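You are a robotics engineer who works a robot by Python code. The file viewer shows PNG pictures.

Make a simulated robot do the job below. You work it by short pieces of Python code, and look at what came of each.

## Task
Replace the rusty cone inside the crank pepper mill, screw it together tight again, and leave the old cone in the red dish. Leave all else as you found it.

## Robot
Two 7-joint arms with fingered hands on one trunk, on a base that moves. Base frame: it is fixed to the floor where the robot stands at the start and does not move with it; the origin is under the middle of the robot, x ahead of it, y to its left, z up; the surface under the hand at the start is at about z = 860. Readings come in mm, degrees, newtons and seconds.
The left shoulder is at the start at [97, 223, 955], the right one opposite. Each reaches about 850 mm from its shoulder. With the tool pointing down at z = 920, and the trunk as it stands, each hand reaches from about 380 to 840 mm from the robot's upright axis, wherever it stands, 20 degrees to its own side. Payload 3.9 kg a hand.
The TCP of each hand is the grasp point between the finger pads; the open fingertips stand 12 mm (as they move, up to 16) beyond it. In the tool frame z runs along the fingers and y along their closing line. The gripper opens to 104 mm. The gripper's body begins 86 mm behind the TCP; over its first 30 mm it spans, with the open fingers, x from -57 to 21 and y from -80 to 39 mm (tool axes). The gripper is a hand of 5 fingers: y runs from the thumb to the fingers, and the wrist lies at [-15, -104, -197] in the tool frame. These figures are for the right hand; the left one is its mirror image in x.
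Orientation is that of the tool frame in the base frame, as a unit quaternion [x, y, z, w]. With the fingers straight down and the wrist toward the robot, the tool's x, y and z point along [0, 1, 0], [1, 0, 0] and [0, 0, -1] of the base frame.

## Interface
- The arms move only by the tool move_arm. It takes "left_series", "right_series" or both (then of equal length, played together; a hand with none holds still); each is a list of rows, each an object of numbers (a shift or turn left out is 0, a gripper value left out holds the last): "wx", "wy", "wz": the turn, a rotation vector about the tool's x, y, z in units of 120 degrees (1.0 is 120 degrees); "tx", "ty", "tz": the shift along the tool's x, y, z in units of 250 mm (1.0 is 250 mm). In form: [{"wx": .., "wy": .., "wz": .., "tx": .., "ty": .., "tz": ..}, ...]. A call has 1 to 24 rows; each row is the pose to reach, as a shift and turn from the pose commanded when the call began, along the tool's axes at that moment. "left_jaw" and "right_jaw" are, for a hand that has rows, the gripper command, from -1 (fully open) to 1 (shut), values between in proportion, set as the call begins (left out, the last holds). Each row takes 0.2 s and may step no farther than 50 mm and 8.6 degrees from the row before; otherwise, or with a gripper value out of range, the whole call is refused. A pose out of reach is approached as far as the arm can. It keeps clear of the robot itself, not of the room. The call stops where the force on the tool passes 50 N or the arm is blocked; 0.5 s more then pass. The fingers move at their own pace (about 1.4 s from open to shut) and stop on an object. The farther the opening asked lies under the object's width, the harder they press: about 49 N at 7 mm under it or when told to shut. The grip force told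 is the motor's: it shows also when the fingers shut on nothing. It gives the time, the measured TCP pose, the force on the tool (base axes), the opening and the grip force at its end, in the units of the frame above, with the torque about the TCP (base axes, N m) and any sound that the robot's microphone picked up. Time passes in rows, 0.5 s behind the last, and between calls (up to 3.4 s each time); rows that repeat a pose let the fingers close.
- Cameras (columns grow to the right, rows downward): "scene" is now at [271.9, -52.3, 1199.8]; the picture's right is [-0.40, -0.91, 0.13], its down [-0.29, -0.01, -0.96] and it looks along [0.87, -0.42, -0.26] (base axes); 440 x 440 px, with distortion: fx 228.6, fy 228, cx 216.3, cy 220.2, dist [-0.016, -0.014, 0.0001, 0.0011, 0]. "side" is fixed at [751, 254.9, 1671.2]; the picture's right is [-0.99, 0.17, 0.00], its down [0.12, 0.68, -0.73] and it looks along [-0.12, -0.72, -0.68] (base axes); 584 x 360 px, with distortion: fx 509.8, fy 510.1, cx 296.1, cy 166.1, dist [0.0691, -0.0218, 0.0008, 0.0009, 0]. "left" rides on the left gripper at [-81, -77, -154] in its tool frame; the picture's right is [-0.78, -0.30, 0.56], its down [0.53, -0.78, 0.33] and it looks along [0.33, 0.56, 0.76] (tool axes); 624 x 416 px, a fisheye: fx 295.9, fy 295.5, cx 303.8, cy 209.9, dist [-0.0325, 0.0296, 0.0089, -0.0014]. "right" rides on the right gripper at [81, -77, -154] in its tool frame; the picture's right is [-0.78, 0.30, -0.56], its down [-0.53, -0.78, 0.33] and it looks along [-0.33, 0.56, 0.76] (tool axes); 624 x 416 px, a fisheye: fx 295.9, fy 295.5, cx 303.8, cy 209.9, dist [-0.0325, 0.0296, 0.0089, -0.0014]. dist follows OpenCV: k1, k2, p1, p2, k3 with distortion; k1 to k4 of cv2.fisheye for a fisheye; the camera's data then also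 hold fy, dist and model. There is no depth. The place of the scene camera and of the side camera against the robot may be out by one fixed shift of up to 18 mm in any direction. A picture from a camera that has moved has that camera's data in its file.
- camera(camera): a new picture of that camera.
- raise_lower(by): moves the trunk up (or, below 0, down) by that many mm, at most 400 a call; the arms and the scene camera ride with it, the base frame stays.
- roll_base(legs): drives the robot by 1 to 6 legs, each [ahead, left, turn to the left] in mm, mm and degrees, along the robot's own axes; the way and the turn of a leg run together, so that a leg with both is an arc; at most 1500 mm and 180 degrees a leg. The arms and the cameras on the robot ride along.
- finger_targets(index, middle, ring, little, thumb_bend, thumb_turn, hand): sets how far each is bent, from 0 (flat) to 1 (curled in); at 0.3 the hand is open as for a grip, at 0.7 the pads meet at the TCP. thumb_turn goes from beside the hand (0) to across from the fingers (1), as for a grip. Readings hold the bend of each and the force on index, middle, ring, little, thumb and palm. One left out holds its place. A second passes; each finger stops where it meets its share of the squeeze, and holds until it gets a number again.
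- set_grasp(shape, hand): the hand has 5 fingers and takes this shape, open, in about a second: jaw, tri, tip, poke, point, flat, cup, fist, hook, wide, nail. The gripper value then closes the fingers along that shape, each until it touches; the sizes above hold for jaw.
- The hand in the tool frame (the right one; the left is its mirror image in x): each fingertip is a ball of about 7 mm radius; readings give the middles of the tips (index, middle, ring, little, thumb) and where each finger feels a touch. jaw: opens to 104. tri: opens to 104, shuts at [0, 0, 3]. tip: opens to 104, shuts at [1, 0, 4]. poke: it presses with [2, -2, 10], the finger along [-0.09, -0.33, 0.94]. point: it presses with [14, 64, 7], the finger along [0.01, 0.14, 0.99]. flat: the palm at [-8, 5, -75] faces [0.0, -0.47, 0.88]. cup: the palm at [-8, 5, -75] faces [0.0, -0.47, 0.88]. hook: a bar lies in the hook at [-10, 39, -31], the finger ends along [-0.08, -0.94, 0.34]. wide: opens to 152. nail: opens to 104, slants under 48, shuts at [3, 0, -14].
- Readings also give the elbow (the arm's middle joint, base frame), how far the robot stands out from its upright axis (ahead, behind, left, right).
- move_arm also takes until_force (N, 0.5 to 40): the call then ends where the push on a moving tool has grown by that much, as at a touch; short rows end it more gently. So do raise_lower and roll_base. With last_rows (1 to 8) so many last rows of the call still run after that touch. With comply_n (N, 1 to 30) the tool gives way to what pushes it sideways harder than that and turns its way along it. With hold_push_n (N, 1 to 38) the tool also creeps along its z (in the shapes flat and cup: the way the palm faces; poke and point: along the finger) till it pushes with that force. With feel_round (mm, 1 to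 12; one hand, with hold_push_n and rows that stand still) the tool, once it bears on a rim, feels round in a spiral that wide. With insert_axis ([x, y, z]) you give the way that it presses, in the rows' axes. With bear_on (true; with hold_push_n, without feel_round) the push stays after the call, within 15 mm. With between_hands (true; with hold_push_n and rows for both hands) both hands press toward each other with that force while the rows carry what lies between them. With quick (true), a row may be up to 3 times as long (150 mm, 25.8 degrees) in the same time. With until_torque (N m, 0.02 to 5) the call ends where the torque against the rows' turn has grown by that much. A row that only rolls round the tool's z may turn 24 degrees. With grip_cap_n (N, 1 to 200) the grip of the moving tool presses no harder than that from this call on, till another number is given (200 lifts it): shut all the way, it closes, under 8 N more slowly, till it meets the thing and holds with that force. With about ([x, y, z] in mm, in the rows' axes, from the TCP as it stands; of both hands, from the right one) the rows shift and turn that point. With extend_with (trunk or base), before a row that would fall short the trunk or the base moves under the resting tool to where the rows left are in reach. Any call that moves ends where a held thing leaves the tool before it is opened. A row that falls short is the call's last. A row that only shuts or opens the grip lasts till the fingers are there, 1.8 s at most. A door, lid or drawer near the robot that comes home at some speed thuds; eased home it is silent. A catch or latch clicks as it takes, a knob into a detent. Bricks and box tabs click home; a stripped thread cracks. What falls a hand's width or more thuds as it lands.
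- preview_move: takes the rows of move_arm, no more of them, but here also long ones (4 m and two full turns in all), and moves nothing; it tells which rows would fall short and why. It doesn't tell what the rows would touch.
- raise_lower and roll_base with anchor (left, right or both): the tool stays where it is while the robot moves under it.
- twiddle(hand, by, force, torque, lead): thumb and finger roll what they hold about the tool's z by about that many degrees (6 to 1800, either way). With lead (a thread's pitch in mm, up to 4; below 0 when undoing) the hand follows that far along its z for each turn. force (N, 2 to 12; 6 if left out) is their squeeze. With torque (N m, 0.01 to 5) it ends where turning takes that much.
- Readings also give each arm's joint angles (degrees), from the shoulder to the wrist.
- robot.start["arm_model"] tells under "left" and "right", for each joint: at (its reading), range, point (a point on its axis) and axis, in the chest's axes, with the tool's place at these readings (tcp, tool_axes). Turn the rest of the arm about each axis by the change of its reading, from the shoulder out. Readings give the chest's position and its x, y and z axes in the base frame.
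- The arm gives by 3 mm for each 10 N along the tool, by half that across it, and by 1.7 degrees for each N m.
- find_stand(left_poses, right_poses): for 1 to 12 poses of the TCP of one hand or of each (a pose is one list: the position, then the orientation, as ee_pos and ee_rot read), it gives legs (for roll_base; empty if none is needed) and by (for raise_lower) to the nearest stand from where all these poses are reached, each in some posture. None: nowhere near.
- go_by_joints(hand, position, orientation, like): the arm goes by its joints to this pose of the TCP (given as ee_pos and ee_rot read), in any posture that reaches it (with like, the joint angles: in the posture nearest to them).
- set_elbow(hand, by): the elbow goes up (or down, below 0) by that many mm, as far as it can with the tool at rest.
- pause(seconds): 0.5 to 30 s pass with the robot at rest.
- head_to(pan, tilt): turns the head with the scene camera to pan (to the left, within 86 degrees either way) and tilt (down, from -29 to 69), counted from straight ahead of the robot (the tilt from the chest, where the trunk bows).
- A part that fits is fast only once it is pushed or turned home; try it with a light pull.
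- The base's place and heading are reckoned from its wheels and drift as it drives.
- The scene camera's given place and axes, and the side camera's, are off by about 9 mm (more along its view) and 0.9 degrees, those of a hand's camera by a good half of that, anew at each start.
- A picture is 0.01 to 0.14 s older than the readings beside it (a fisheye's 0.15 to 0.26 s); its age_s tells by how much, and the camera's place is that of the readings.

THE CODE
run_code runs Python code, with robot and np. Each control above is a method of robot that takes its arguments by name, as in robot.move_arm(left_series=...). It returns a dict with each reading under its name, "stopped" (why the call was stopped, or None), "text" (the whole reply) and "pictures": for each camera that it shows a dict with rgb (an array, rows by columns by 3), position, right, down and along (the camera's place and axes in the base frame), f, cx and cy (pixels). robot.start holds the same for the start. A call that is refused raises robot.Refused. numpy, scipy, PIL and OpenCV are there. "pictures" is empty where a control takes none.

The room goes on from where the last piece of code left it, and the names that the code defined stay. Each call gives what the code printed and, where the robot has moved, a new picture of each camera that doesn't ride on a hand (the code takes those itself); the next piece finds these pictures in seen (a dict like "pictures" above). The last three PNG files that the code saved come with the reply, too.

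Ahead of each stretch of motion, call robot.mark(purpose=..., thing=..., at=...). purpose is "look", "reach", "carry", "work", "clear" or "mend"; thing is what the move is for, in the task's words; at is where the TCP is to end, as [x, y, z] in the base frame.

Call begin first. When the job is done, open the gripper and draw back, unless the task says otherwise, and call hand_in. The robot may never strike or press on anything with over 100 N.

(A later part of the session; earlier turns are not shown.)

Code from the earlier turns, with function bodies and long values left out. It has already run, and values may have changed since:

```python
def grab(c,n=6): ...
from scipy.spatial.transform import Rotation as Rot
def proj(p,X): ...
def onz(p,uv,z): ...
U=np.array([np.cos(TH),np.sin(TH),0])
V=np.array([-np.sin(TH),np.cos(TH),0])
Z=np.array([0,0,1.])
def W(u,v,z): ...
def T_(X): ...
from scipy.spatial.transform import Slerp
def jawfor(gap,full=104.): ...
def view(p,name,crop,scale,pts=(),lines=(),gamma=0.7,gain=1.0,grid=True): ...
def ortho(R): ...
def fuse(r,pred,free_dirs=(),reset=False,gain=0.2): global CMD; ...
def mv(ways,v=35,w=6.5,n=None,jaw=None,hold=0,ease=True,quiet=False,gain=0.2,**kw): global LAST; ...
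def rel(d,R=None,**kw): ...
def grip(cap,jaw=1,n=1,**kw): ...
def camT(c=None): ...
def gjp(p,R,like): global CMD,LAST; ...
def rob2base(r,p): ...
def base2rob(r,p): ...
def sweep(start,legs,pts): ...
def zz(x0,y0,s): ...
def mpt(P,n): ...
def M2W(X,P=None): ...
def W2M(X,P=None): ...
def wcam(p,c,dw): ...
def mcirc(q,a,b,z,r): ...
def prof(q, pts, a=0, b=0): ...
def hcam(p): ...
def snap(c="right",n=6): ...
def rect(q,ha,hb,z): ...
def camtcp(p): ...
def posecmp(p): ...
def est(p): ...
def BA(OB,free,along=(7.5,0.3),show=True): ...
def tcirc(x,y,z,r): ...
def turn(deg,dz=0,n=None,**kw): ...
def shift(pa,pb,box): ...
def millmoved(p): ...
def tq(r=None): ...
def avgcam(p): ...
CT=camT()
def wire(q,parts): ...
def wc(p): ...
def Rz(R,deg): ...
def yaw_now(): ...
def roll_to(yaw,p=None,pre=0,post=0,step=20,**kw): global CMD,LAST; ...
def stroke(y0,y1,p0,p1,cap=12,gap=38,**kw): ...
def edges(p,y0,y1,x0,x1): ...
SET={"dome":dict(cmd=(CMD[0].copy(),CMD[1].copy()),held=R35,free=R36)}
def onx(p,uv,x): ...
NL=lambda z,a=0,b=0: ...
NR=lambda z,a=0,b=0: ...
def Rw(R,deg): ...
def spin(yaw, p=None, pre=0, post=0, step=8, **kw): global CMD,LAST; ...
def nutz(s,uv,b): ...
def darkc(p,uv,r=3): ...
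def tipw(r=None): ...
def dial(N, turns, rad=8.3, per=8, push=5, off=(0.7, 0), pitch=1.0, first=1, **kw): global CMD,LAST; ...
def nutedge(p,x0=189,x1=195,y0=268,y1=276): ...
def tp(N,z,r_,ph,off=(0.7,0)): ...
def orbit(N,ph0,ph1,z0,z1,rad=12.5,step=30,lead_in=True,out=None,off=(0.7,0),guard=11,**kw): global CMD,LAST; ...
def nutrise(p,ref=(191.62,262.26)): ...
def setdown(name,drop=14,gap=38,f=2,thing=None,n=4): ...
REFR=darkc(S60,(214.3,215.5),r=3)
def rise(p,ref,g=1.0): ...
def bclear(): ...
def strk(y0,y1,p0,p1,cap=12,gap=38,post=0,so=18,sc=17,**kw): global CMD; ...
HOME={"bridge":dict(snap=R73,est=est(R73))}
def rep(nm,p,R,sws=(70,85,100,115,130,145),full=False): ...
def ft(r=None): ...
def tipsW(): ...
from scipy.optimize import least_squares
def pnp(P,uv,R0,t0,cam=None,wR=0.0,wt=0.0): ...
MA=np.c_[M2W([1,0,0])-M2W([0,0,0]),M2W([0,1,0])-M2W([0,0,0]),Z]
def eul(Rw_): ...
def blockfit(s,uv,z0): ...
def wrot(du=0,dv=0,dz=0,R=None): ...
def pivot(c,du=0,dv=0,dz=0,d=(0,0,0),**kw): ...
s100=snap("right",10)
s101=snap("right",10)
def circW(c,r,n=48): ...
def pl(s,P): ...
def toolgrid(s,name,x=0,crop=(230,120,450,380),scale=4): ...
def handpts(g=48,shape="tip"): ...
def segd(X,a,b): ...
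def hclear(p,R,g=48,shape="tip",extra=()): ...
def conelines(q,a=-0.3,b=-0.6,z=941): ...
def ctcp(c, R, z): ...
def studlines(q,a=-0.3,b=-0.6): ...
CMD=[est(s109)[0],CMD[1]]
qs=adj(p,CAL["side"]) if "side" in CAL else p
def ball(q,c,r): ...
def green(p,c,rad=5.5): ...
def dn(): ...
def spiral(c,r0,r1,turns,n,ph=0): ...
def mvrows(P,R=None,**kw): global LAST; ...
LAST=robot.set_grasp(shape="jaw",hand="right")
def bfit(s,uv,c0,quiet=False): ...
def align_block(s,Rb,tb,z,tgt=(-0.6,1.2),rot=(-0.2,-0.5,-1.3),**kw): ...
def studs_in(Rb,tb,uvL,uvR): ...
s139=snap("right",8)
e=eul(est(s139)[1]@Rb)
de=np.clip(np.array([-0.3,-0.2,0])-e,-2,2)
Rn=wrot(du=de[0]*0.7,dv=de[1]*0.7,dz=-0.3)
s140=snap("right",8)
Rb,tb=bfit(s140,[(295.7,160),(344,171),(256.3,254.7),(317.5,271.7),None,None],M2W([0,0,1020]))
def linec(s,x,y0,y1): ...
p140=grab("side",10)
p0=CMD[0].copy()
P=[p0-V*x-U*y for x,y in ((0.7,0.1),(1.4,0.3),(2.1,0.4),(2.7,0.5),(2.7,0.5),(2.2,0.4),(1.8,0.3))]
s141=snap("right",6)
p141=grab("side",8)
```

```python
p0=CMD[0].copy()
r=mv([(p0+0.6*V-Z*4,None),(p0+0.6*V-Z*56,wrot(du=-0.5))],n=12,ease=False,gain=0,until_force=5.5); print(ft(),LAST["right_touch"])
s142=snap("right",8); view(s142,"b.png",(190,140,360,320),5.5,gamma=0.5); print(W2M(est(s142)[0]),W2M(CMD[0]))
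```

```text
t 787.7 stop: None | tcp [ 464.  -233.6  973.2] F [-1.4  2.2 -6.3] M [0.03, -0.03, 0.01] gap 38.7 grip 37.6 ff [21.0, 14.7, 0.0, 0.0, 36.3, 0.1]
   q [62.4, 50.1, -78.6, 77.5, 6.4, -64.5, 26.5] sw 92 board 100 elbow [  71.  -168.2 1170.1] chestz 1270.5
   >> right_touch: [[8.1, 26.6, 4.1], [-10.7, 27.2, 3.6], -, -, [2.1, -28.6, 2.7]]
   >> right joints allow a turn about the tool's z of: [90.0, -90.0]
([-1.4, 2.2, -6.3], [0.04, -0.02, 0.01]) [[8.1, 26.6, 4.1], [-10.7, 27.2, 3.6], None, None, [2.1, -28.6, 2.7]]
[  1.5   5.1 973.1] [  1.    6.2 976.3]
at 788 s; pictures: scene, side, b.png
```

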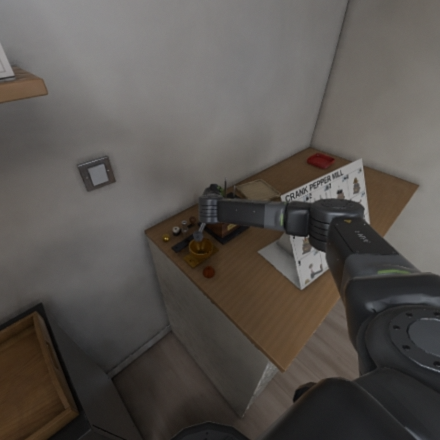

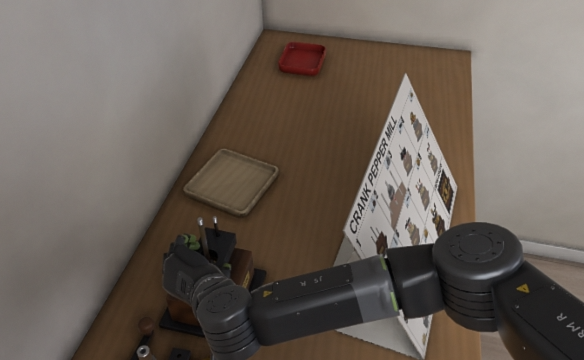

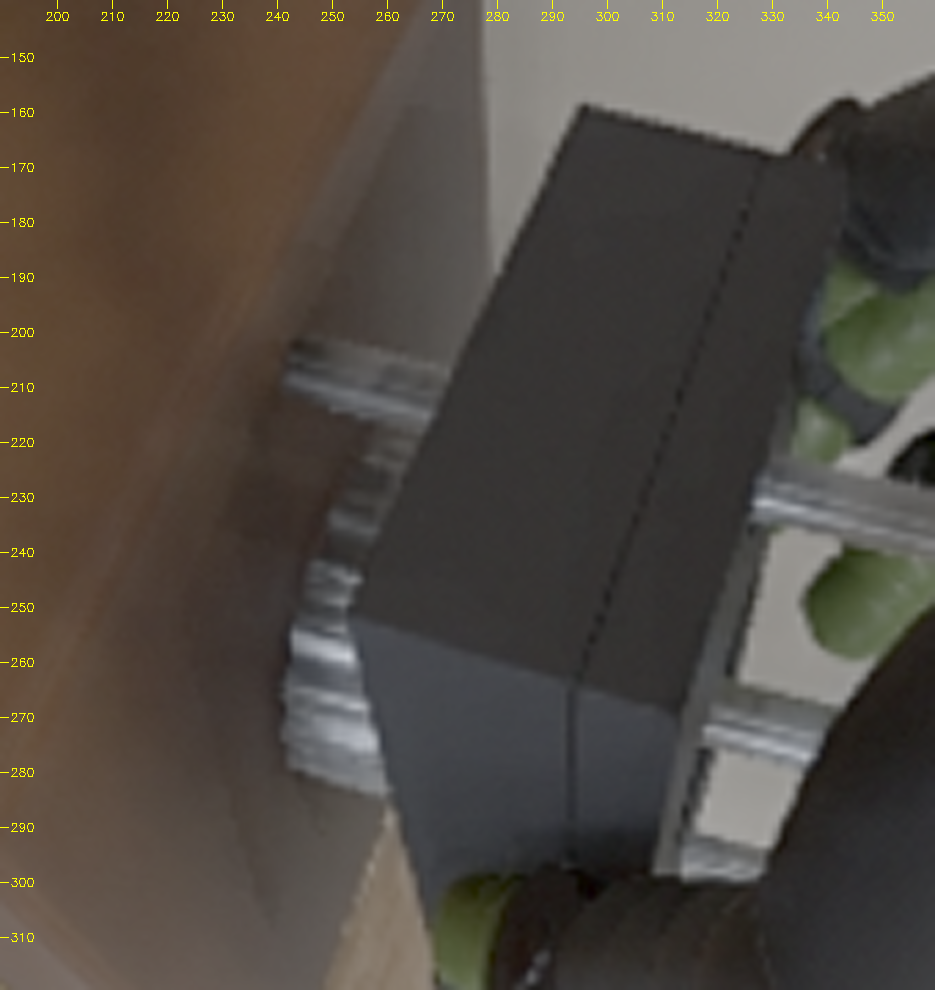

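```python
r=rel(0.6*V-0.3*U-Z*21,n=8,ease=False,until_force=4); print(ft(),LAST["right_touch"])
s143=snap("right",8); view(s143,"b.png",(190,140,360,320),5.5,gamma=0.5); print(W2M(est(s143)[0]),W2M(CMD[0]))
```

```text
t 790.0 stop: stopped in row 8 (right hand): the force on the tool changed by as much as was asked; the commanded pose now lies on the row's line, as far along as the tool got | tcp [ 462.5 -232.8  955. ] F [ 0.4  1.1 -2.8] M [0.04, 0.01, -0.05] gap 38.8 grip 38.1 ff [21.5, 16.4, 0.0, 0.0, 36.6, 0.0]
   q [60.6, 48.8, -78.7, 75.4, 4.7, -63.3, 28.2] sw 92 board 101 elbow [  69.5 -159.5 1158.8] chestz 1270.5
   >> right_touch: [[6.7, 26.8, 3.8], [-10.2, 26.4, 3.6], -, -, [0.1, -29.3, 4.1]]
   >> right joints allow a turn about the tool's z of: [90.0, -90.0]
   >> stopped in row 8 (right hand): the force on the tool changed by as much as was asked; the commanded pose now lies on the row's line, as far along as the tool got
([0.4, 1.1, -2.8], [0.03, 0.02, -0.05]) [[6.7, 26.8, 3.8], [-10.2, 26.4, 3.6], None, None, [0.1, -29.3, 4.1]]
[  0.4   5.5 955.1] [  0.7   6.8 955.5]
at 790 s; pictures: scene, side, b.png
```

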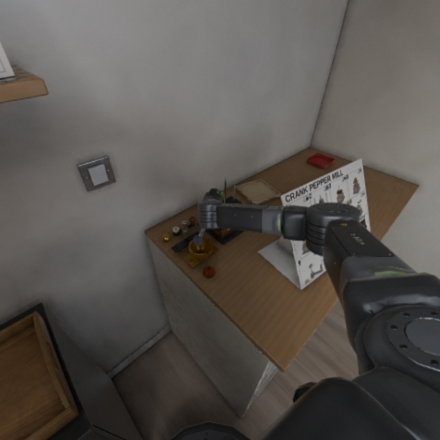

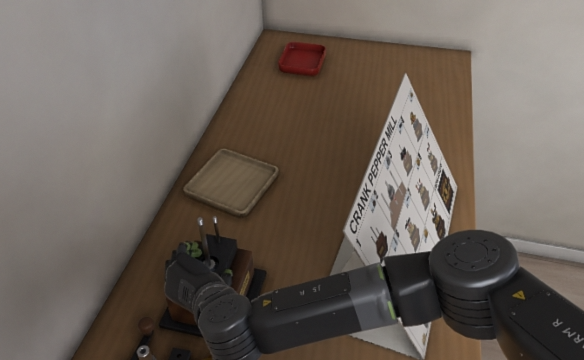

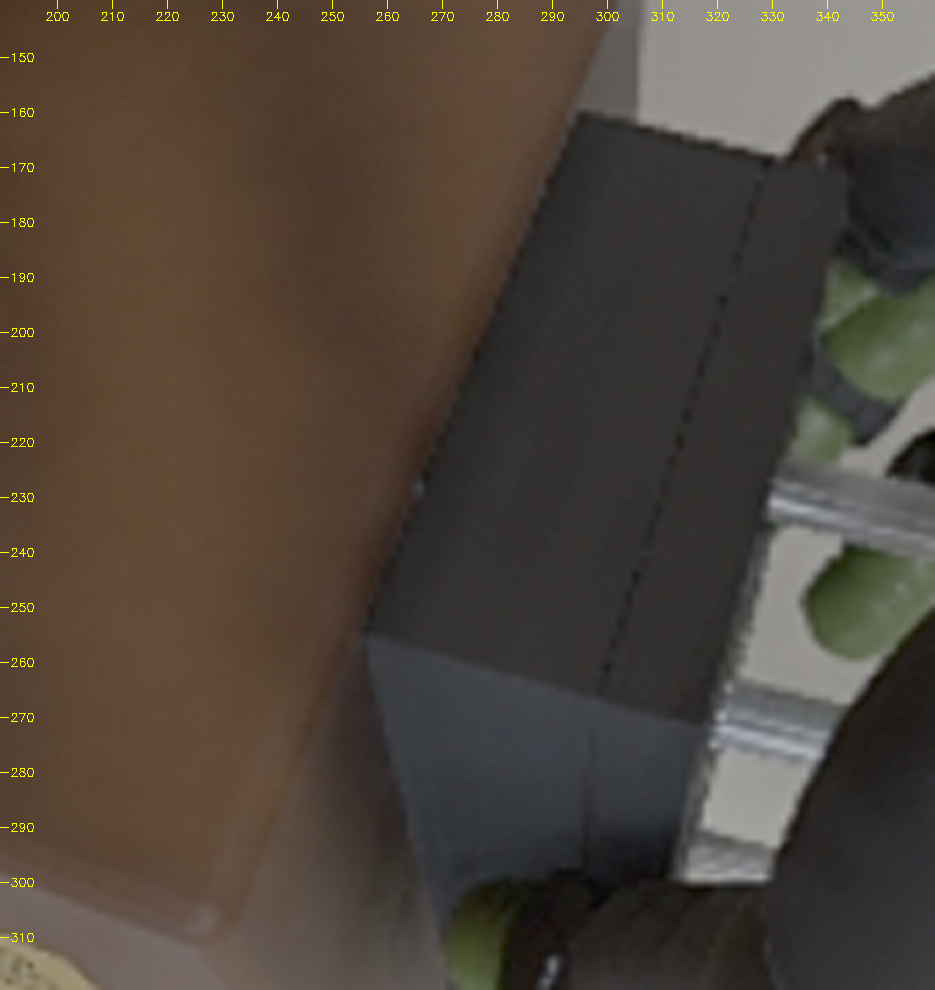

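```python
robot.mark(purpose="clear",thing="ring block of the pepper mill",at=W(440,-150,1040).tolist())
grip(None,jaw=jawfor(80),n=1); s144=snap("right",6); print(ft())
hs=SET["hopper"]; RH=hs["cmd"][1]; print(T_(hs["cmd"][0]),T_(est(hs["free"])[0]),T_(est(hs["held"])[0]),hs["held"]["tips"].tolist()); 
sl=Slerp([0,1],Rot.from_matrix([CMD[1],RH])); p0=CMD[0].copy()
ways=[(p0+Z*22+V*14,CMD[1]),(p0+Z*62+V*58,sl(.08).as_matrix()),(W(436,-125,1040),sl(.5).as_matrix()),(W(412,-84,1010),sl(.95).as_matrix())]
for p_,R_ in ways: print(hclear(p_,R_,80,"jaw"))
r=mv(ways,v=30,w=7,gain=0.3)
robot.mark(purpose="reach",thing="hopper of the pepper mill",at=W(407,-77,903).tolist())
LAST=robot.set_grasp(shape="tri",hand="right")
r=mv([(W(407,-77,975),RH),(W(407,-77,945),RH)],v=24,jaw=jawfor(98),gain=0.3,hold=1)
s145=snap("right",8); q=wc(s145); view(s145,"b.png",(160,150,400,390),4,gamma=0.55,lines=[pl(q,circW(W(406.5,-77,905),39))]); view(hs["free"],"a.png",(160,150,400,390),4,gamma=0.55)
view(s144,"c.png",(190,140,360,320),4,gamma=0.5)
```

```text
t 792.2 stop: None | tcp [ 462.8 -233.7  954.5] F [ 1.   0.4 -0.3] M [0.02, -0.03, -0.01] gap 79.4 grip 0.0 ff [0.0, 0.0, 0.0, 0.0, 0.1, 0.0]
   q [60.5, 48.8, -78.7, 75.2, 4.5, -63.0, 28.3] sw 92 board 100 elbow [  69.5 -159.5 1158.8] chestz 1270.5
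   >> right joints allow a turn about the tool's z of: [90.0, -90.0]
   tips [6.6, 47.0, 4.4] [-0.2, -48.0, 2.4]
([1.0, 0.4, -0.3], [0.03, -0.02, -0.01])
[407.  -76.9 904.9] [407.2 -77.4 902.1] [406.5 -76.4 904. ] [[9.7, 42.3, 4.4], [-8.5, 41.9, 4.5], [-24.9, -4.0, -66.0], [-36.7, -5.9, -70.9], [0.2, -44.1, 3.2]]
{'board': 162, 'studL': 21, 'studR': 61, 'shaft': 36, 'zmin': 964}
{'board': 190, 'studL': 37, 'studR': 95, 'shaft': 54, 'zmin': 1005}
{'board': 189, 'studL': 29, 'studR': 115, 'shaft': 57, 'zmin': 1024}
{'board': 165, 'studL': 50, 'studR': 135, 'shaft': 88, 'zmin': 998}
t 795.3 stop: None | tcp [ 413.3  -87.9 1010.3] F [-0.6  0.5  0.5] M [-0.04, -0.02, 0.02] gap 79.4 grip 0.1 ff [0.1, 0.0, 0.0, 0.1, 0.0, 0.0]
   q [54.4, 48.2, -51.4, 97.0, 30.5, -92.3, 68.6] sw 114 board 144 elbow [  62.5 -159.2 1147.6] chestz 1271.5
   >> right joints allow a turn about the tool's z of: [120.0, -150.0]
t 797.5 stop: None | tcp [408.5 -78.7 942.3] F [ 0.2 -0.5  0. ] M [-0.04, 0.0, 0.03] gap 96.2 grip 0.1 ff [0.0, 0.0, 0.0, 0.0, 0.0, 0.0]
   q [48.2, 47.3, -53.1, 94.4, 27.8, -85.2, 74.7] sw 112 board 137 elbow [  56.4 -154.4 1126. ] chestz 1270.9
   >> right joints allow a turn about the tool's z of: [110.0, -150.0]
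at 798 s; pictures: scene, side, b.png, a.png, c.png
```

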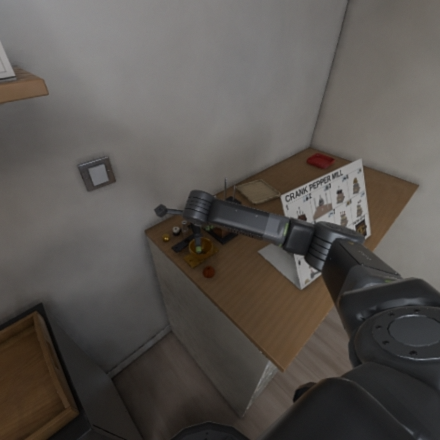

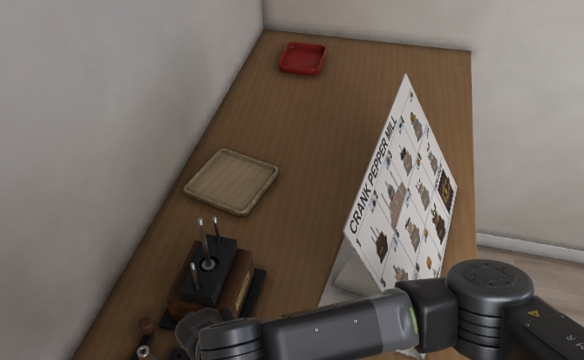

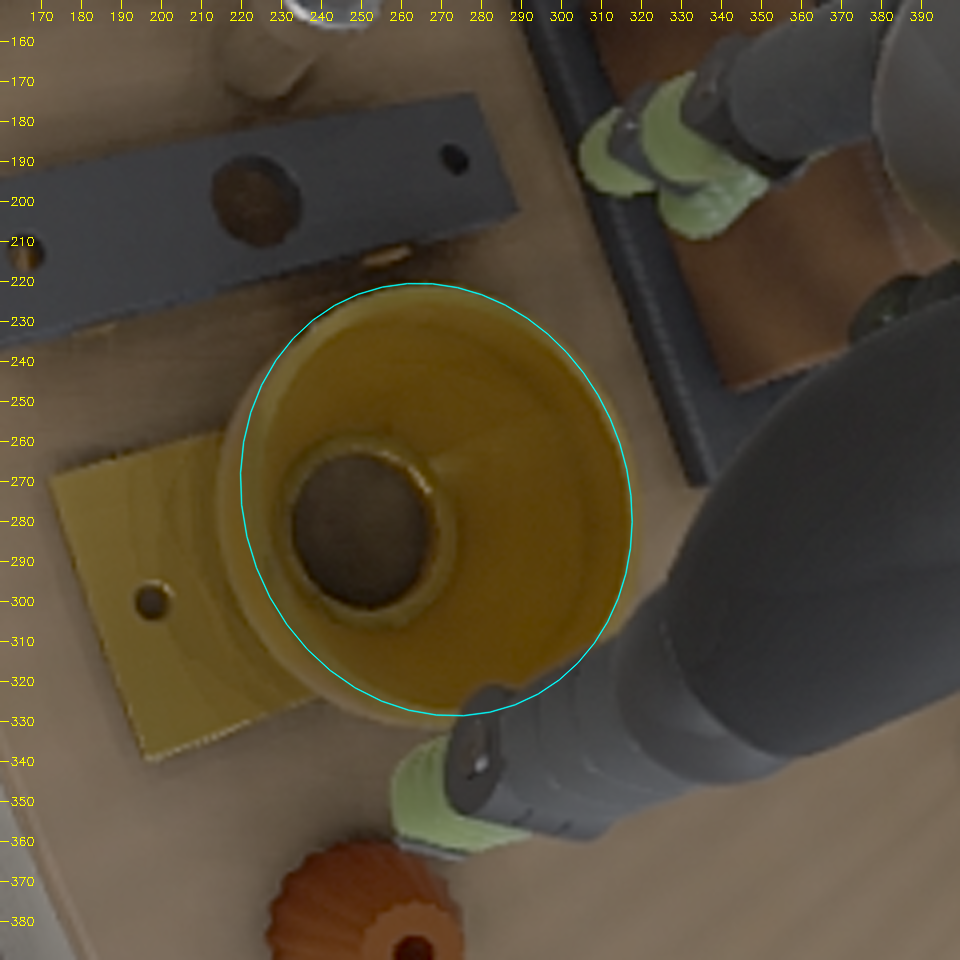

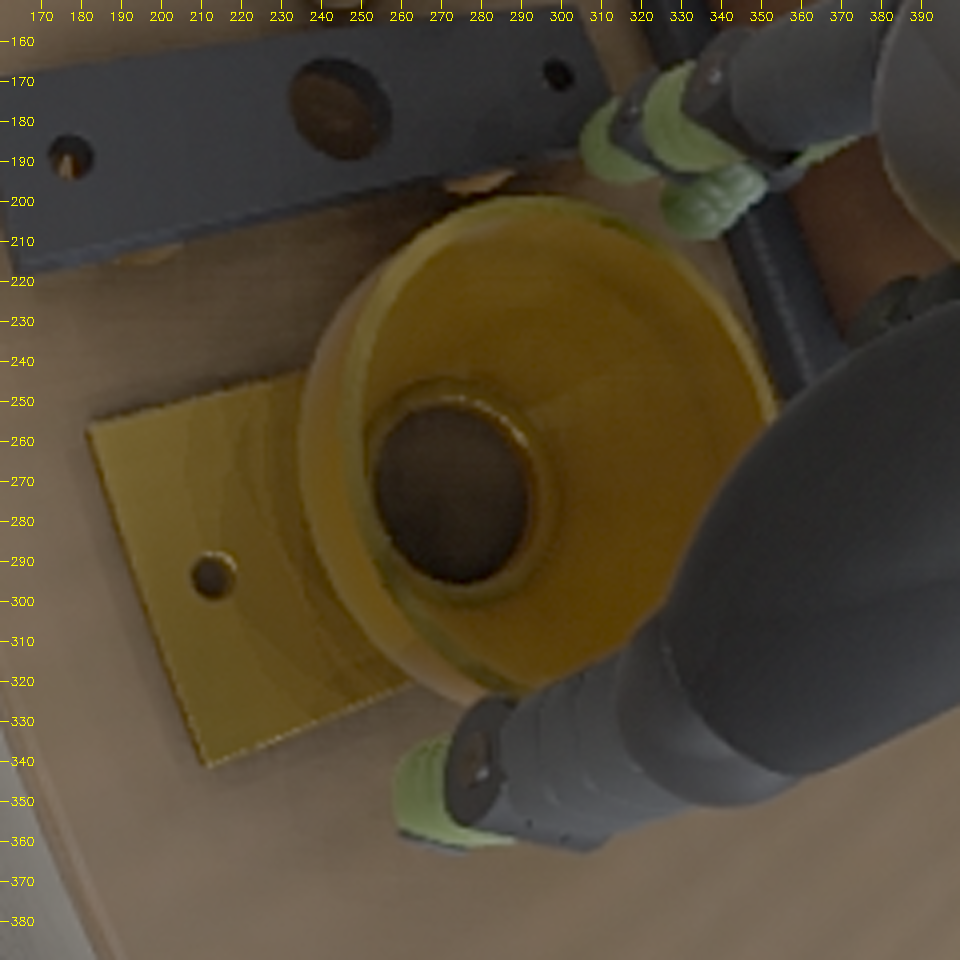

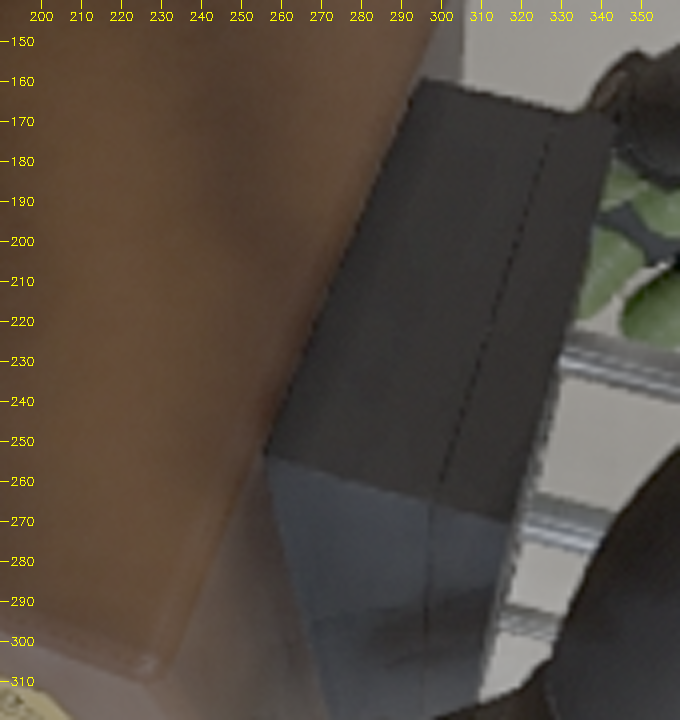

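```python
HP=[(27.7,59.5,5.3),(-27.7,59.5,5.3),(0,47.8,5.3),(0,0,0)]
def hfit(s,uv,c0,wR=0.6):
    p_,R_=est(s); R0=R_.T@MA; t0=R_.T@(c0-p_); idx=[i for i,u in enumerate(uv) if u is not None]
    R,t,e=pnp([HP[i] for i in idx],[uv[i] for i in idx],R0,t0,wR=wR,wt=0.15)
    print("err %.1f"%e,"origin T",T_(p_+R_@t),"M",W2M(p_+R_@t),"rot",eul(R_@R),"tcp in part",(-t)@R); return R,t
hfit(s145,[(172.3,269),(196.7,339.7),(197.7,300),(250.5,282)],W(406.5,-77,859.5))
hfit(hs["free"],[(181.3,256.7),(211.7,341.3),(213,293.3),(273,272.5)],W(406.5,-77,859.5))
for s_,uvs in ((s145,[(172.3,269),(196.7,339.7),(197.7,300)]),(hs["free"],[(181.3,256.7),(211.7,341.3),(213,293.3)])):
    q=wc(s_); P=[T_(onz(q,uv,864.8)) for uv in uvs]; print(np.round(P,1).tolist(),np.degrees(np.arctan2((P[0]-P[1])[1],(P[0]-P[1])[0])))
print(HOME.keys()); view(HOME["hopper"] if isinstance(HOME["hopper"],dict) else HOME["hopper"][0],"a.png",(140,150,400,390),4,gamma=0.55); view(hs["held"],"b.png",(140,150,400,390),4,gamma=0.55)
```

```text
err 0.7 origin T [404.9 -77.4 863.3] M [-54.9 161.5 863.3] rot [-1.  -0.2  0.1] tcp in part [ 3.3 -2.8 79.6]
err 0.7 origin T [406.2 -76.3 862.9] M [-53.6 162.5 862.9] rot [-1.4  0.1  0.6] tcp in part [ 1.  -2.  39.1]
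[[431.7, -18.0, 864.8], [376.1, -18.5, 864.8], [404.3, -29.9, 864.8]] 0.46920310167027585
[[432.4, -16.3, 864.8], [376.9, -17.7, 864.8], [405.2, -29.3, 864.8]] 1.4160792098938346
dict_keys(['bridge', 'sleeve', 'hopper', 'ring', 'ring_free', 'cone', 'cone_top', 'cone_free'])
Traceback (most recent call last):
  File "code242", line 10, in <module>
    print(HOME.keys()); view(HOME["hopper"] if isinstance(HOME["hopper"],dict) else HOME["hopper"][0],"a.png",(140,150,400,390),4,gamma=0.55); view(hs["held"],"b.png",(140,150,400,390),4,gamma=0.55)
                        ~~~~^^^^^^^^^^^^^^^^^^^^^^^^^^^^^^^^^^^^^^^^^^^^^^^^^^^^^^^^^^^^^^^^^^^^^^^^^^^^^^^^^^^^^^^^^^^^^^^^^^^^^^^^^^^^^^^^^
  File "code19", line 7, in view
    a=np.asarray(p["rgb"]).astype(np.float32); a=255*np.clip(a*gain/255,0,1)**gamma
                 ~^^^^^^^
KeyError: 'rgb'
at 798 s; pictures: none, as the robot has not moved
```

```python
print({k:(type(v).__name__, list(v.keys())[:8] if isinstance(v,dict) else len(v)) for k,v in HOME.items()})
CMD=[(est(s145)[0]+CMD[0])/2,CMD[1]]
r=mv([(W(406,-77.6,902.6),None)],n=7,gain=0,until_force=2,ease=False)
s146=snap("right",8); view(s146,"b.png",(160,150,400,390),4,gamma=0.55); print(T_(est(s146)[0]))
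```

```text
{'bridge': ('dict', ['snap', 'est']), 'sleeve': ('dict', ['snap', 'est']), 'hopper': ('dict', ['snap', 'est', 'off']), 'ring': ('dict', ['position', 'right', 'down', 'along', 'f', 'cx', 'cy', 'fy']), 'ring_free': ('dict', ['position', 'right', 'down', 'along', 'f', 'cx', 'cy', 'fy']), 'cone': ('dict', ['position', 'right', 'down', 'along', 'f', 'cx', 'cy', 'fy']), 'cone_top': ('dict', ['position', 'right', 'down', 'along', 'f', 'cx', 'cy', 'fy']), 'cone_free': ('dict', ['position', 'right', 'down', 'along', 'f', 'cx', 'cy', 'fy'])}
t 799.6 stop: None | tcp [405.6 -77.8 902.7] F [ 0.7 -0.  -0.1] M [0.01, -0.01, 0.0] gap 96.2 grip 0.0 ff [0.0, 0.0, 0.1, 0.0, 0.0, 0.1]
   q [45.5, 46.5, -55.7, 91.6, 25.3, -80.3, 77.2] sw 110 board 136 elbow [  48.4 -150.3 1112.5] chestz 1270.7
   >> right joints allow a turn about the tool's z of: [110.0, -140.0]
[405.9 -78.  902.7]
at 800 s; pictures: scene, side, b.png
```

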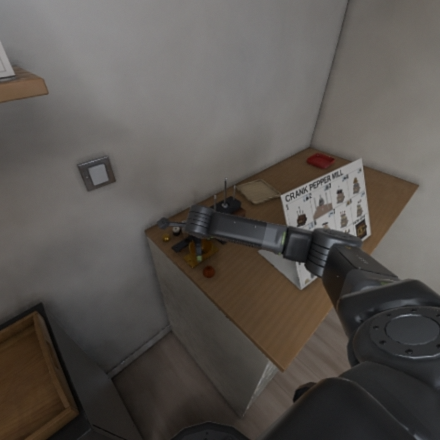

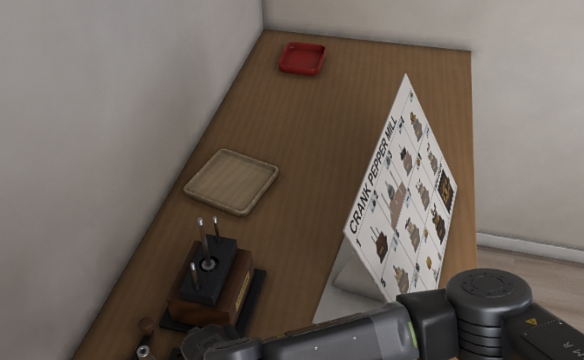

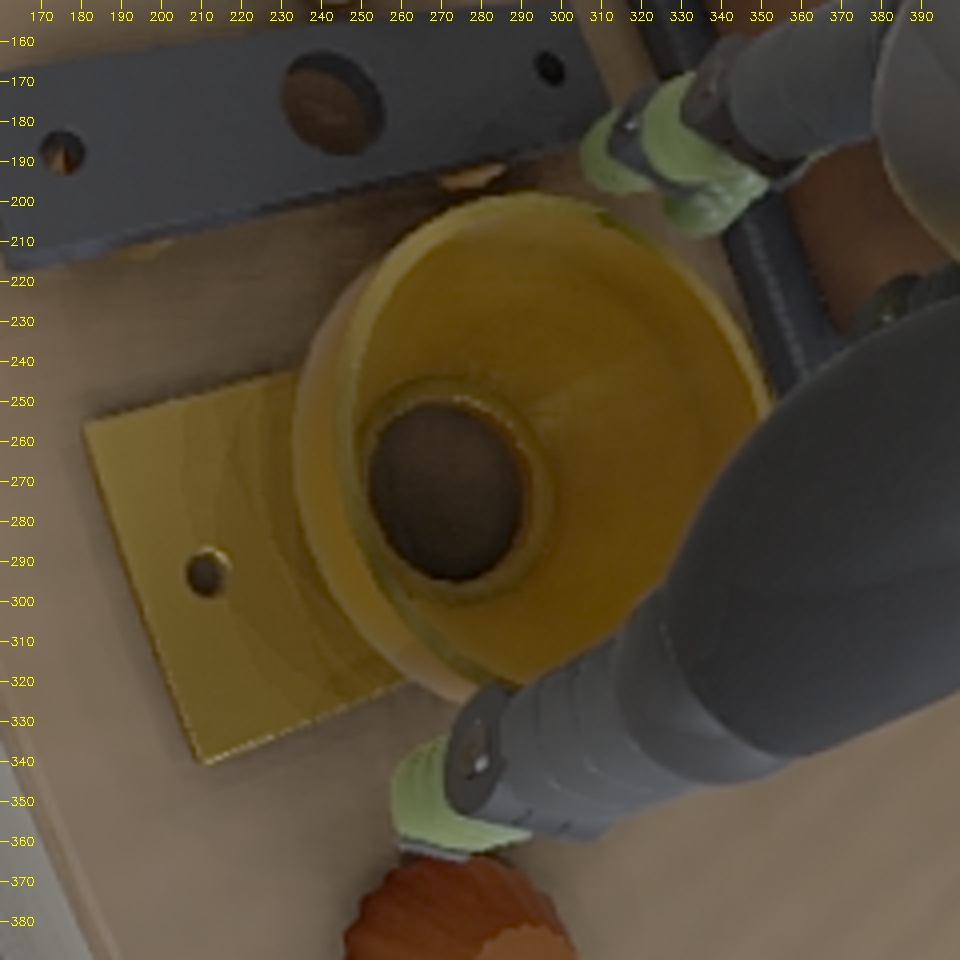

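```python
r=grip(30,n=7); print(ft(),LAST["right_fingertips"])
ho=HOME["hopper"]; print(type(ho["off"]), W2M(ho["est"][0]))
if LAST["right_grasp_force"]>20:
    home=M2W([1.2,-0.3,1008.8]); RHh=ho["est"][1]
    robot.mark(purpose="carry",thing="hopper of the pepper mill",at=home.tolist())
    p0=CMD[0].copy(); top=home+Z*128
    r=mv([(p0+Z*35,None),(W(415,-90,1060),None),(top+V*85-U*25-Z*2,None),(top+V*25-U*5+Z*6,None),(top,None),(home+Z*71,None)],v=28,gain=0.3,hold=1); print(ft())
    s147=snap("right",10); view(s147,"b.png",(140,170,360,390),4.5,gamma=0.55); print(W2M(est(s147)[0]),W2M(CMD[0]))
    off=ho["off"] if "rgb" in ho["off"] else ho["off"]["snap"]; view(off,"a.png",(140,170,360,390),4.5,gamma=0.55); print(W2M(est(off)[0]))
    p147=grab("side",8); view(p147,"c.png",(155,185,255,285),9,gamma=0.5)
```

```text
t 802.2 stop: None | tcp [406.  -77.8 902.7] F [0.7 1.2 0.8] M [-0.1, -0.11, 0.01] gap 70.7 grip 29.3 ff [16.2, 14.9, 0.0, 0.1, 29.4, 0.0]
   q [45.4, 46.6, -55.7, 91.7, 25.0, -80.2, 77.4] sw 110 board 136 elbow [  49.1 -148.3 1111.2] chestz 1270.7
   >> right_touch: [[9.3, 39.8, -3.2], [-8.0, 39.9, 4.5], -, -, [0.1, -37.1, 2.9]]
   >> right joints allow a turn about the tool's z of: [110.0, -140.0]
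   tips [7.6, 47.2, 5.8] [-0.1, -42.2, 2.8]
([0.7, 1.2, 0.8], [-0.05, -0.14, 0.01]) [[7.6, 47.2, 5.8], [-8.9, 44.0, 3.1], [-25.3, -6.1, -65.1], [-36.2, -6.1, -69.4], [-0.1, -42.2, 2.8]]
<class 'dict'> [   1.2   -0.3 1008.8]
t 806.4 stop: None | tcp [ 462.9 -239.4 1078.7] F [-0.1 -0.9 -2.4] M [-0.01, -0.02, -0.03] gap 68.7 grip 29.8 ff [13.3, 15.2, 0.0, 0.0, 28.5, 0.1]
   q [67.6, 49.3, -46.5, 66.8, 39.2, -80.5, 44.3] sw 120 board 114 elbow [  82.4 -167.4 1194.2] chestz 1270.1
   >> right_touch: [[8.9, 40.0, -2.4], [-8.7, 39.6, 4.3], -, -, [-0.1, -37.9, 2.6]]
   >> right joints allow a turn about the tool's z of: [60.0, -70.0]
([-0.1, -0.9, -2.4], [-0.0, -0.02, -0.03])
[   0.8   -0.6 1078.7] [   1.2   -0.5 1079.7]
[  -0.5    1.2 1081.9]
at 806 s; pictures: scene, side, b.png, a.png, c.png
```

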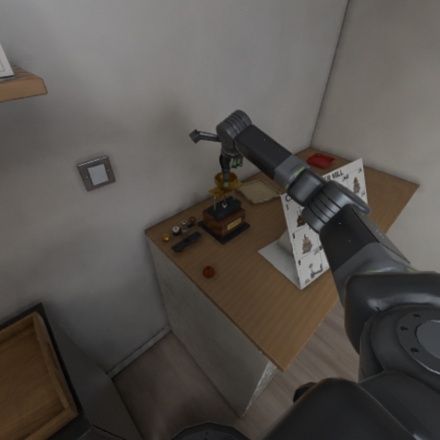

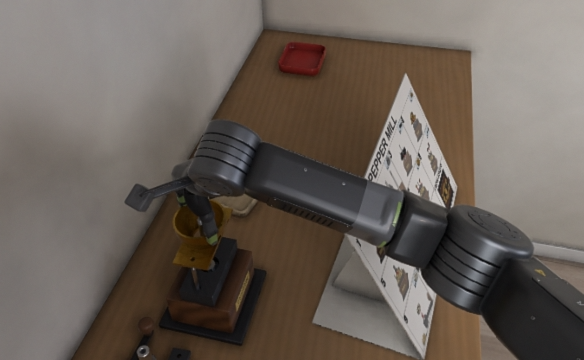

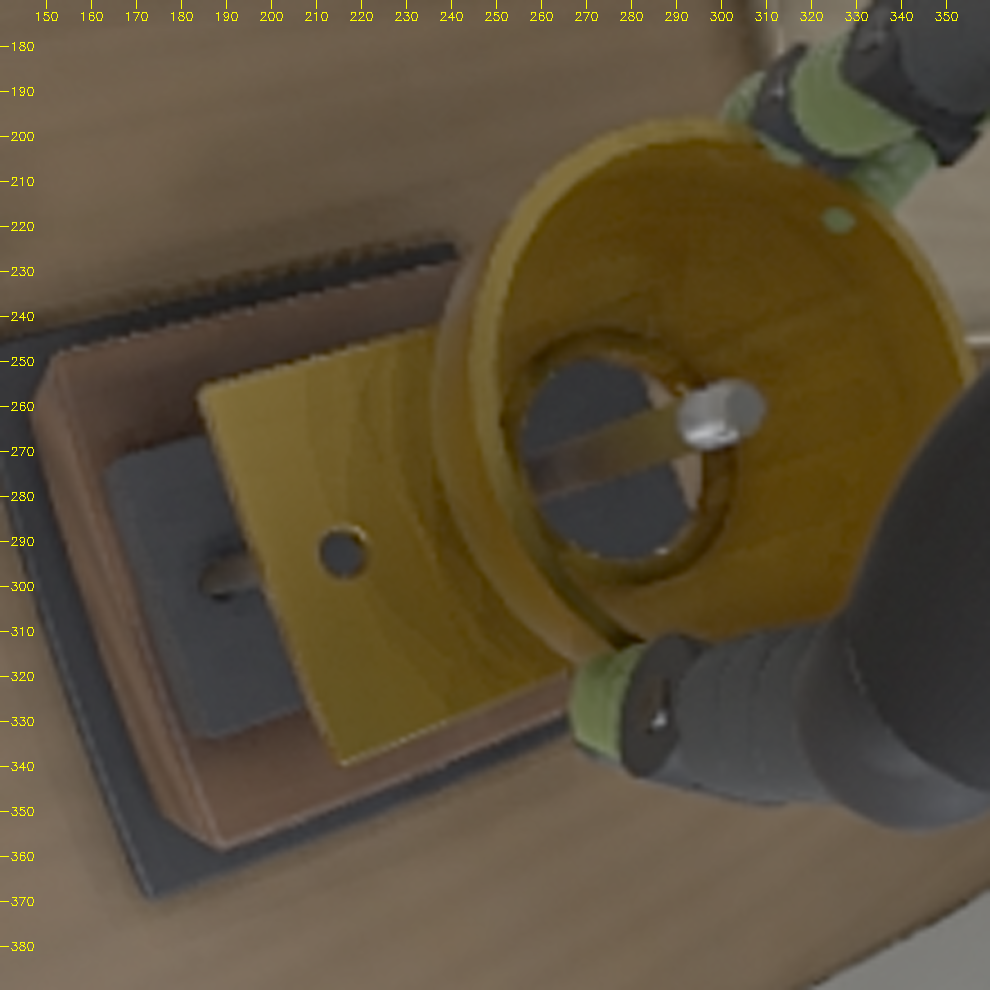

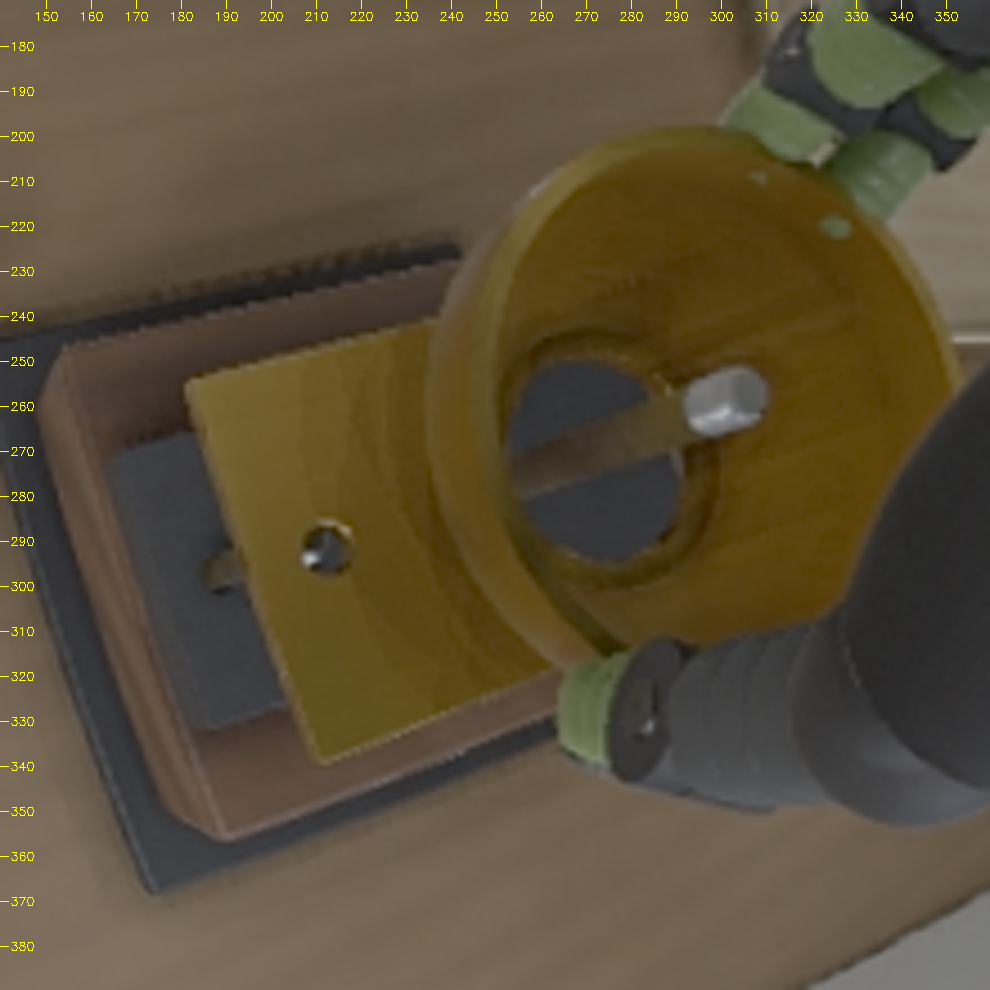

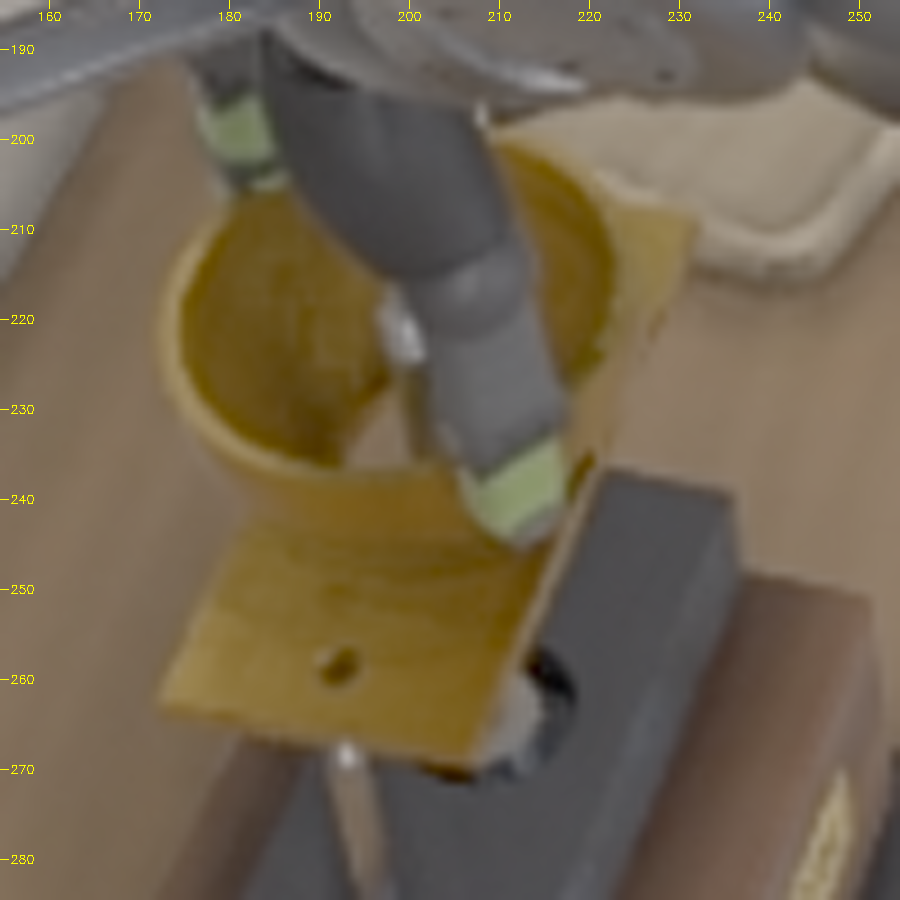

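```python
AXIS=np.array([-0.3,-0.6,0])
def S2(P):  # side camera projection corrected at the studs
    return proj(qs,P)+SOFF
SOFF=np.zeros(2); oL=np.array([191.62,262.26])+[0.0,-0.3]-S2(M2W(AXIS+[0,47.8,1034.8])); oR=np.array(REFR)+[0,-0.1]-S2(M2W(AXIS+[0,-47.8,1034.8])); oS=np.array([197.2,211.9])-S2(M2W(AXIS+[0,0,1096])); oC=np.array([208.1,263.3])-S2(M2W(AXIS+[0,0,967]))
print(oL,oR,oS,oC); SOFF=(oL+oR)/2
def joint(s,mill,part,side,z0,wr=0.25,yaw0=0):
    """mill: [(M-point,uv)] in hand cam; part: [(P,uv)] hand cam; side: [(P,uv)]; returns part pose in mill coords rel. to true axis"""
    p_,R_=est(s)
    def f(x):
        Rc=Rot.from_rotvec(x[3:6],degrees=True).as_matrix()@R_; pc=p_+x[:3]; Rp=Rot.from_rotvec(x[9:12],degrees=True).as_matrix()
        tw=lambda P:M2W(AXIS+[x[6],x[7],z0+x[8]]+Rp@np.array(P,float))
        r=[(proj(CT,(M2W(AXIS+np.array(P,float))-pc)@Rc)-uv)/0.5 for P,uv in mill]+[(proj(CT,(tw(P)-pc)@Rc)-uv)/0.5 for P,uv in part]+[(S2(tw(P))-uv)/0.35 for P,uv in side]
        return np.r_[np.concatenate(r),x[:3]/1.3,x[3:6]/0.4,x[6:9]/10,x[9:11]*wr,(x[11]-yaw0)*0.1]
    o=least_squares(f,np.zeros(12)); x=o.x; n=2*(len(mill)+len(part)+len(side))
    print("res",np.round(o.fun[:n],1).tolist()); print(" cam corr",x[:6].round(1)," part a,b,z",(x[6:9]+[0,0,z0]).round(2),"rot",x[9:12].round(2)); return x
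print(darkc(p147,(192.2,258.5),3))
mill=[((0,0,1080),(304.7,260.2)),((0,47.8,966.3),(189.3,298.7))]
x=joint(s147,mill,[(HP[0],(183.7,257.7)),(HP[1],(215.7,340)),(HP[2],(216.3,292.3))],[(HP[2],(192.2,258.4)),(HP[0],(172,262.5)),(HP[1],(206.5,268.3)),((-27.7,-59.5,5.3),(232.5,209))],1036)
x=joint(off,[((0,0,1080),(305.2,257.2)),((0,47.8,966.3),(190,297))],[(HP[0],(180.7,254.7)),(HP[1],(211.3,339.7)),(HP[2],(212.5,291.5))],[],1039)
view(HOME["hopper"]["snap"],"a.png",(140,170,360,390),4.5,gamma=0.55)
```

```text
[-1.5  3.1] [-1.1  3.1] [-2.4  3.4] [-1.3  2.8]
[192.5 258.8]
res [0.4, -0.1, -0.3, 0.5, 1.3, -1.4, 0.0, -0.1, -1.4, 1.5, 0.0, 1.3, -0.2, -0.0, 0.9, -1.2, -0.5, -0.2]
 cam corr [-0.6  0.7  0.9  0.3 -0.1 -0.4]  part a,b,z [  -1.5   -1.1 1036.4] rot [-0.3  3.8 -0. ]
res [0.0, 0.2, -0.2, 0.1, 0.2, -0.4, 0.4, -0.2, -0.6, 0.6]
 cam corr [-0.7  1.3 -0.4  0.1 -0.1 -0. ]  part a,b,z [  -1.1    3.6 1042. ] rot [-1.7  0.5  0.7]
at 806 s; pictures: a.png
```

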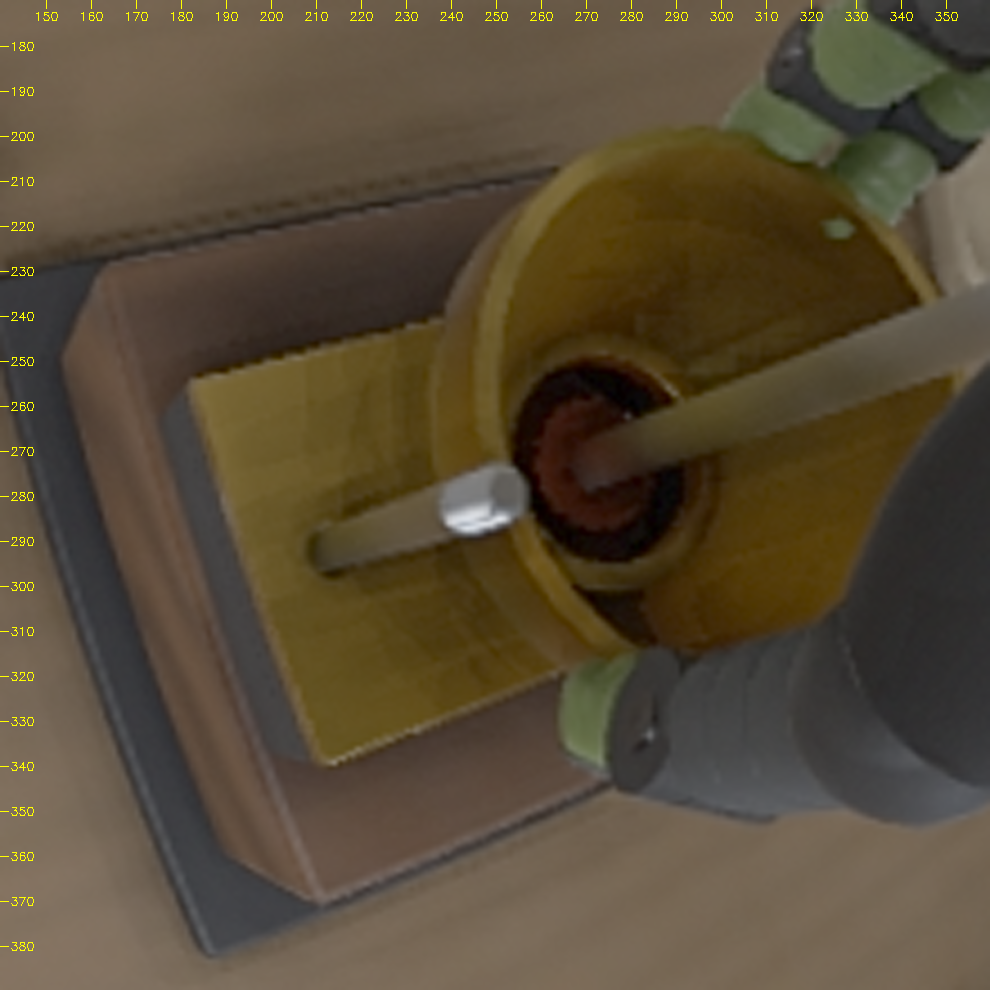

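```python
def partlines(x,z0,s,shapes):
    p_,R_=est(s); Rc=Rot.from_rotvec(x[3:6],degrees=True).as_matrix()@R_; pc=p_+x[:3]; Rp=Rot.from_rotvec(x[9:12],degrees=True).as_matrix()
    Wd=[np.array([M2W(AXIS+[x[6],x[7],z0+x[8]]+Rp@np.array(P,float)) for P in L]) for L in shapes]
    return [proj(CT,(w-pc)@Rc) for w in Wd],[S2(w) for w in Wd]
def C(a,b,z,r,n=40): return [(a+r*np.cos(t),b+r*np.sin(t),z) for t in np.linspace(0,2*np.pi,n)]
def RC_(a,b,z): return [(a,b,z),(0,b,z),(-a,b,z),(-a,0,z),(-a,-b,z),(a,-b,z),(a,0,z),(a,b,z)]
HS=[RC_(27.7,59.5,5.3),C(0,47.8,5.3,3.7),C(0,0,45.2,39),C(0,0,0,16)]
hm=HOME["hopper"]["snap"]
xh=joint(hm,[((0,0,967),(271,273.5)),((0,47.8,1030),(251.5,279))],[(HP[0],(181.3,254.3)),(HP[1],(212,340)),(HP[2],(213,291.7))],[],966.3)
view(hm,"a.png",(170,185,360,350),5.2,gamma=0.55,lines=partlines(xh,966.3,hm,HS)[0])
x=joint(s147,mill,[(HP[0],(183.7,257.7)),(HP[1],(215.7,340)),(HP[2],(216.3,292.3))],[(HP[2],(192.5,258.6)),(HP[0],(172,262.5)),(HP[1],(206.5,268.3)),((-27.7,-59.5,5.3),(232.5,209))],1036)
L1,L2=partlines(x,1036,s147,HS)
view(s147,"b.png",(170,185,360,350),5.2,gamma=0.55,lines=L1); view(p147,"c.png",(165,195,240,275),12,gamma=0.5,lines=L2)
```

```text
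res [0.6, -0.7, -0.3, 0.5, 0.2, -0.2, 0.2, -0.1, -0.4, 0.3]
 cam corr [-0.8  0.2  0.3 -0.5 -0.1  0.2]  part a,b,z [  0.9   0.8 969.5] rot [-1.   0.3  0.7]
res [0.4, -0.1, -0.3, 0.4, 1.4, -1.3, 0.0, -0.1, -1.4, 1.5, -0.6, 0.8, 0.1, 0.2, 1.1, -1.0, -0.4, -0.1]
 cam corr [-0.7  0.7  0.9  0.3 -0.1 -0.4]  part a,b,z [  -1.5   -1.2 1036.2] rot [-0.3  3.8  0. ]
at 806 s; pictures: a.png, b.png, c.png
```

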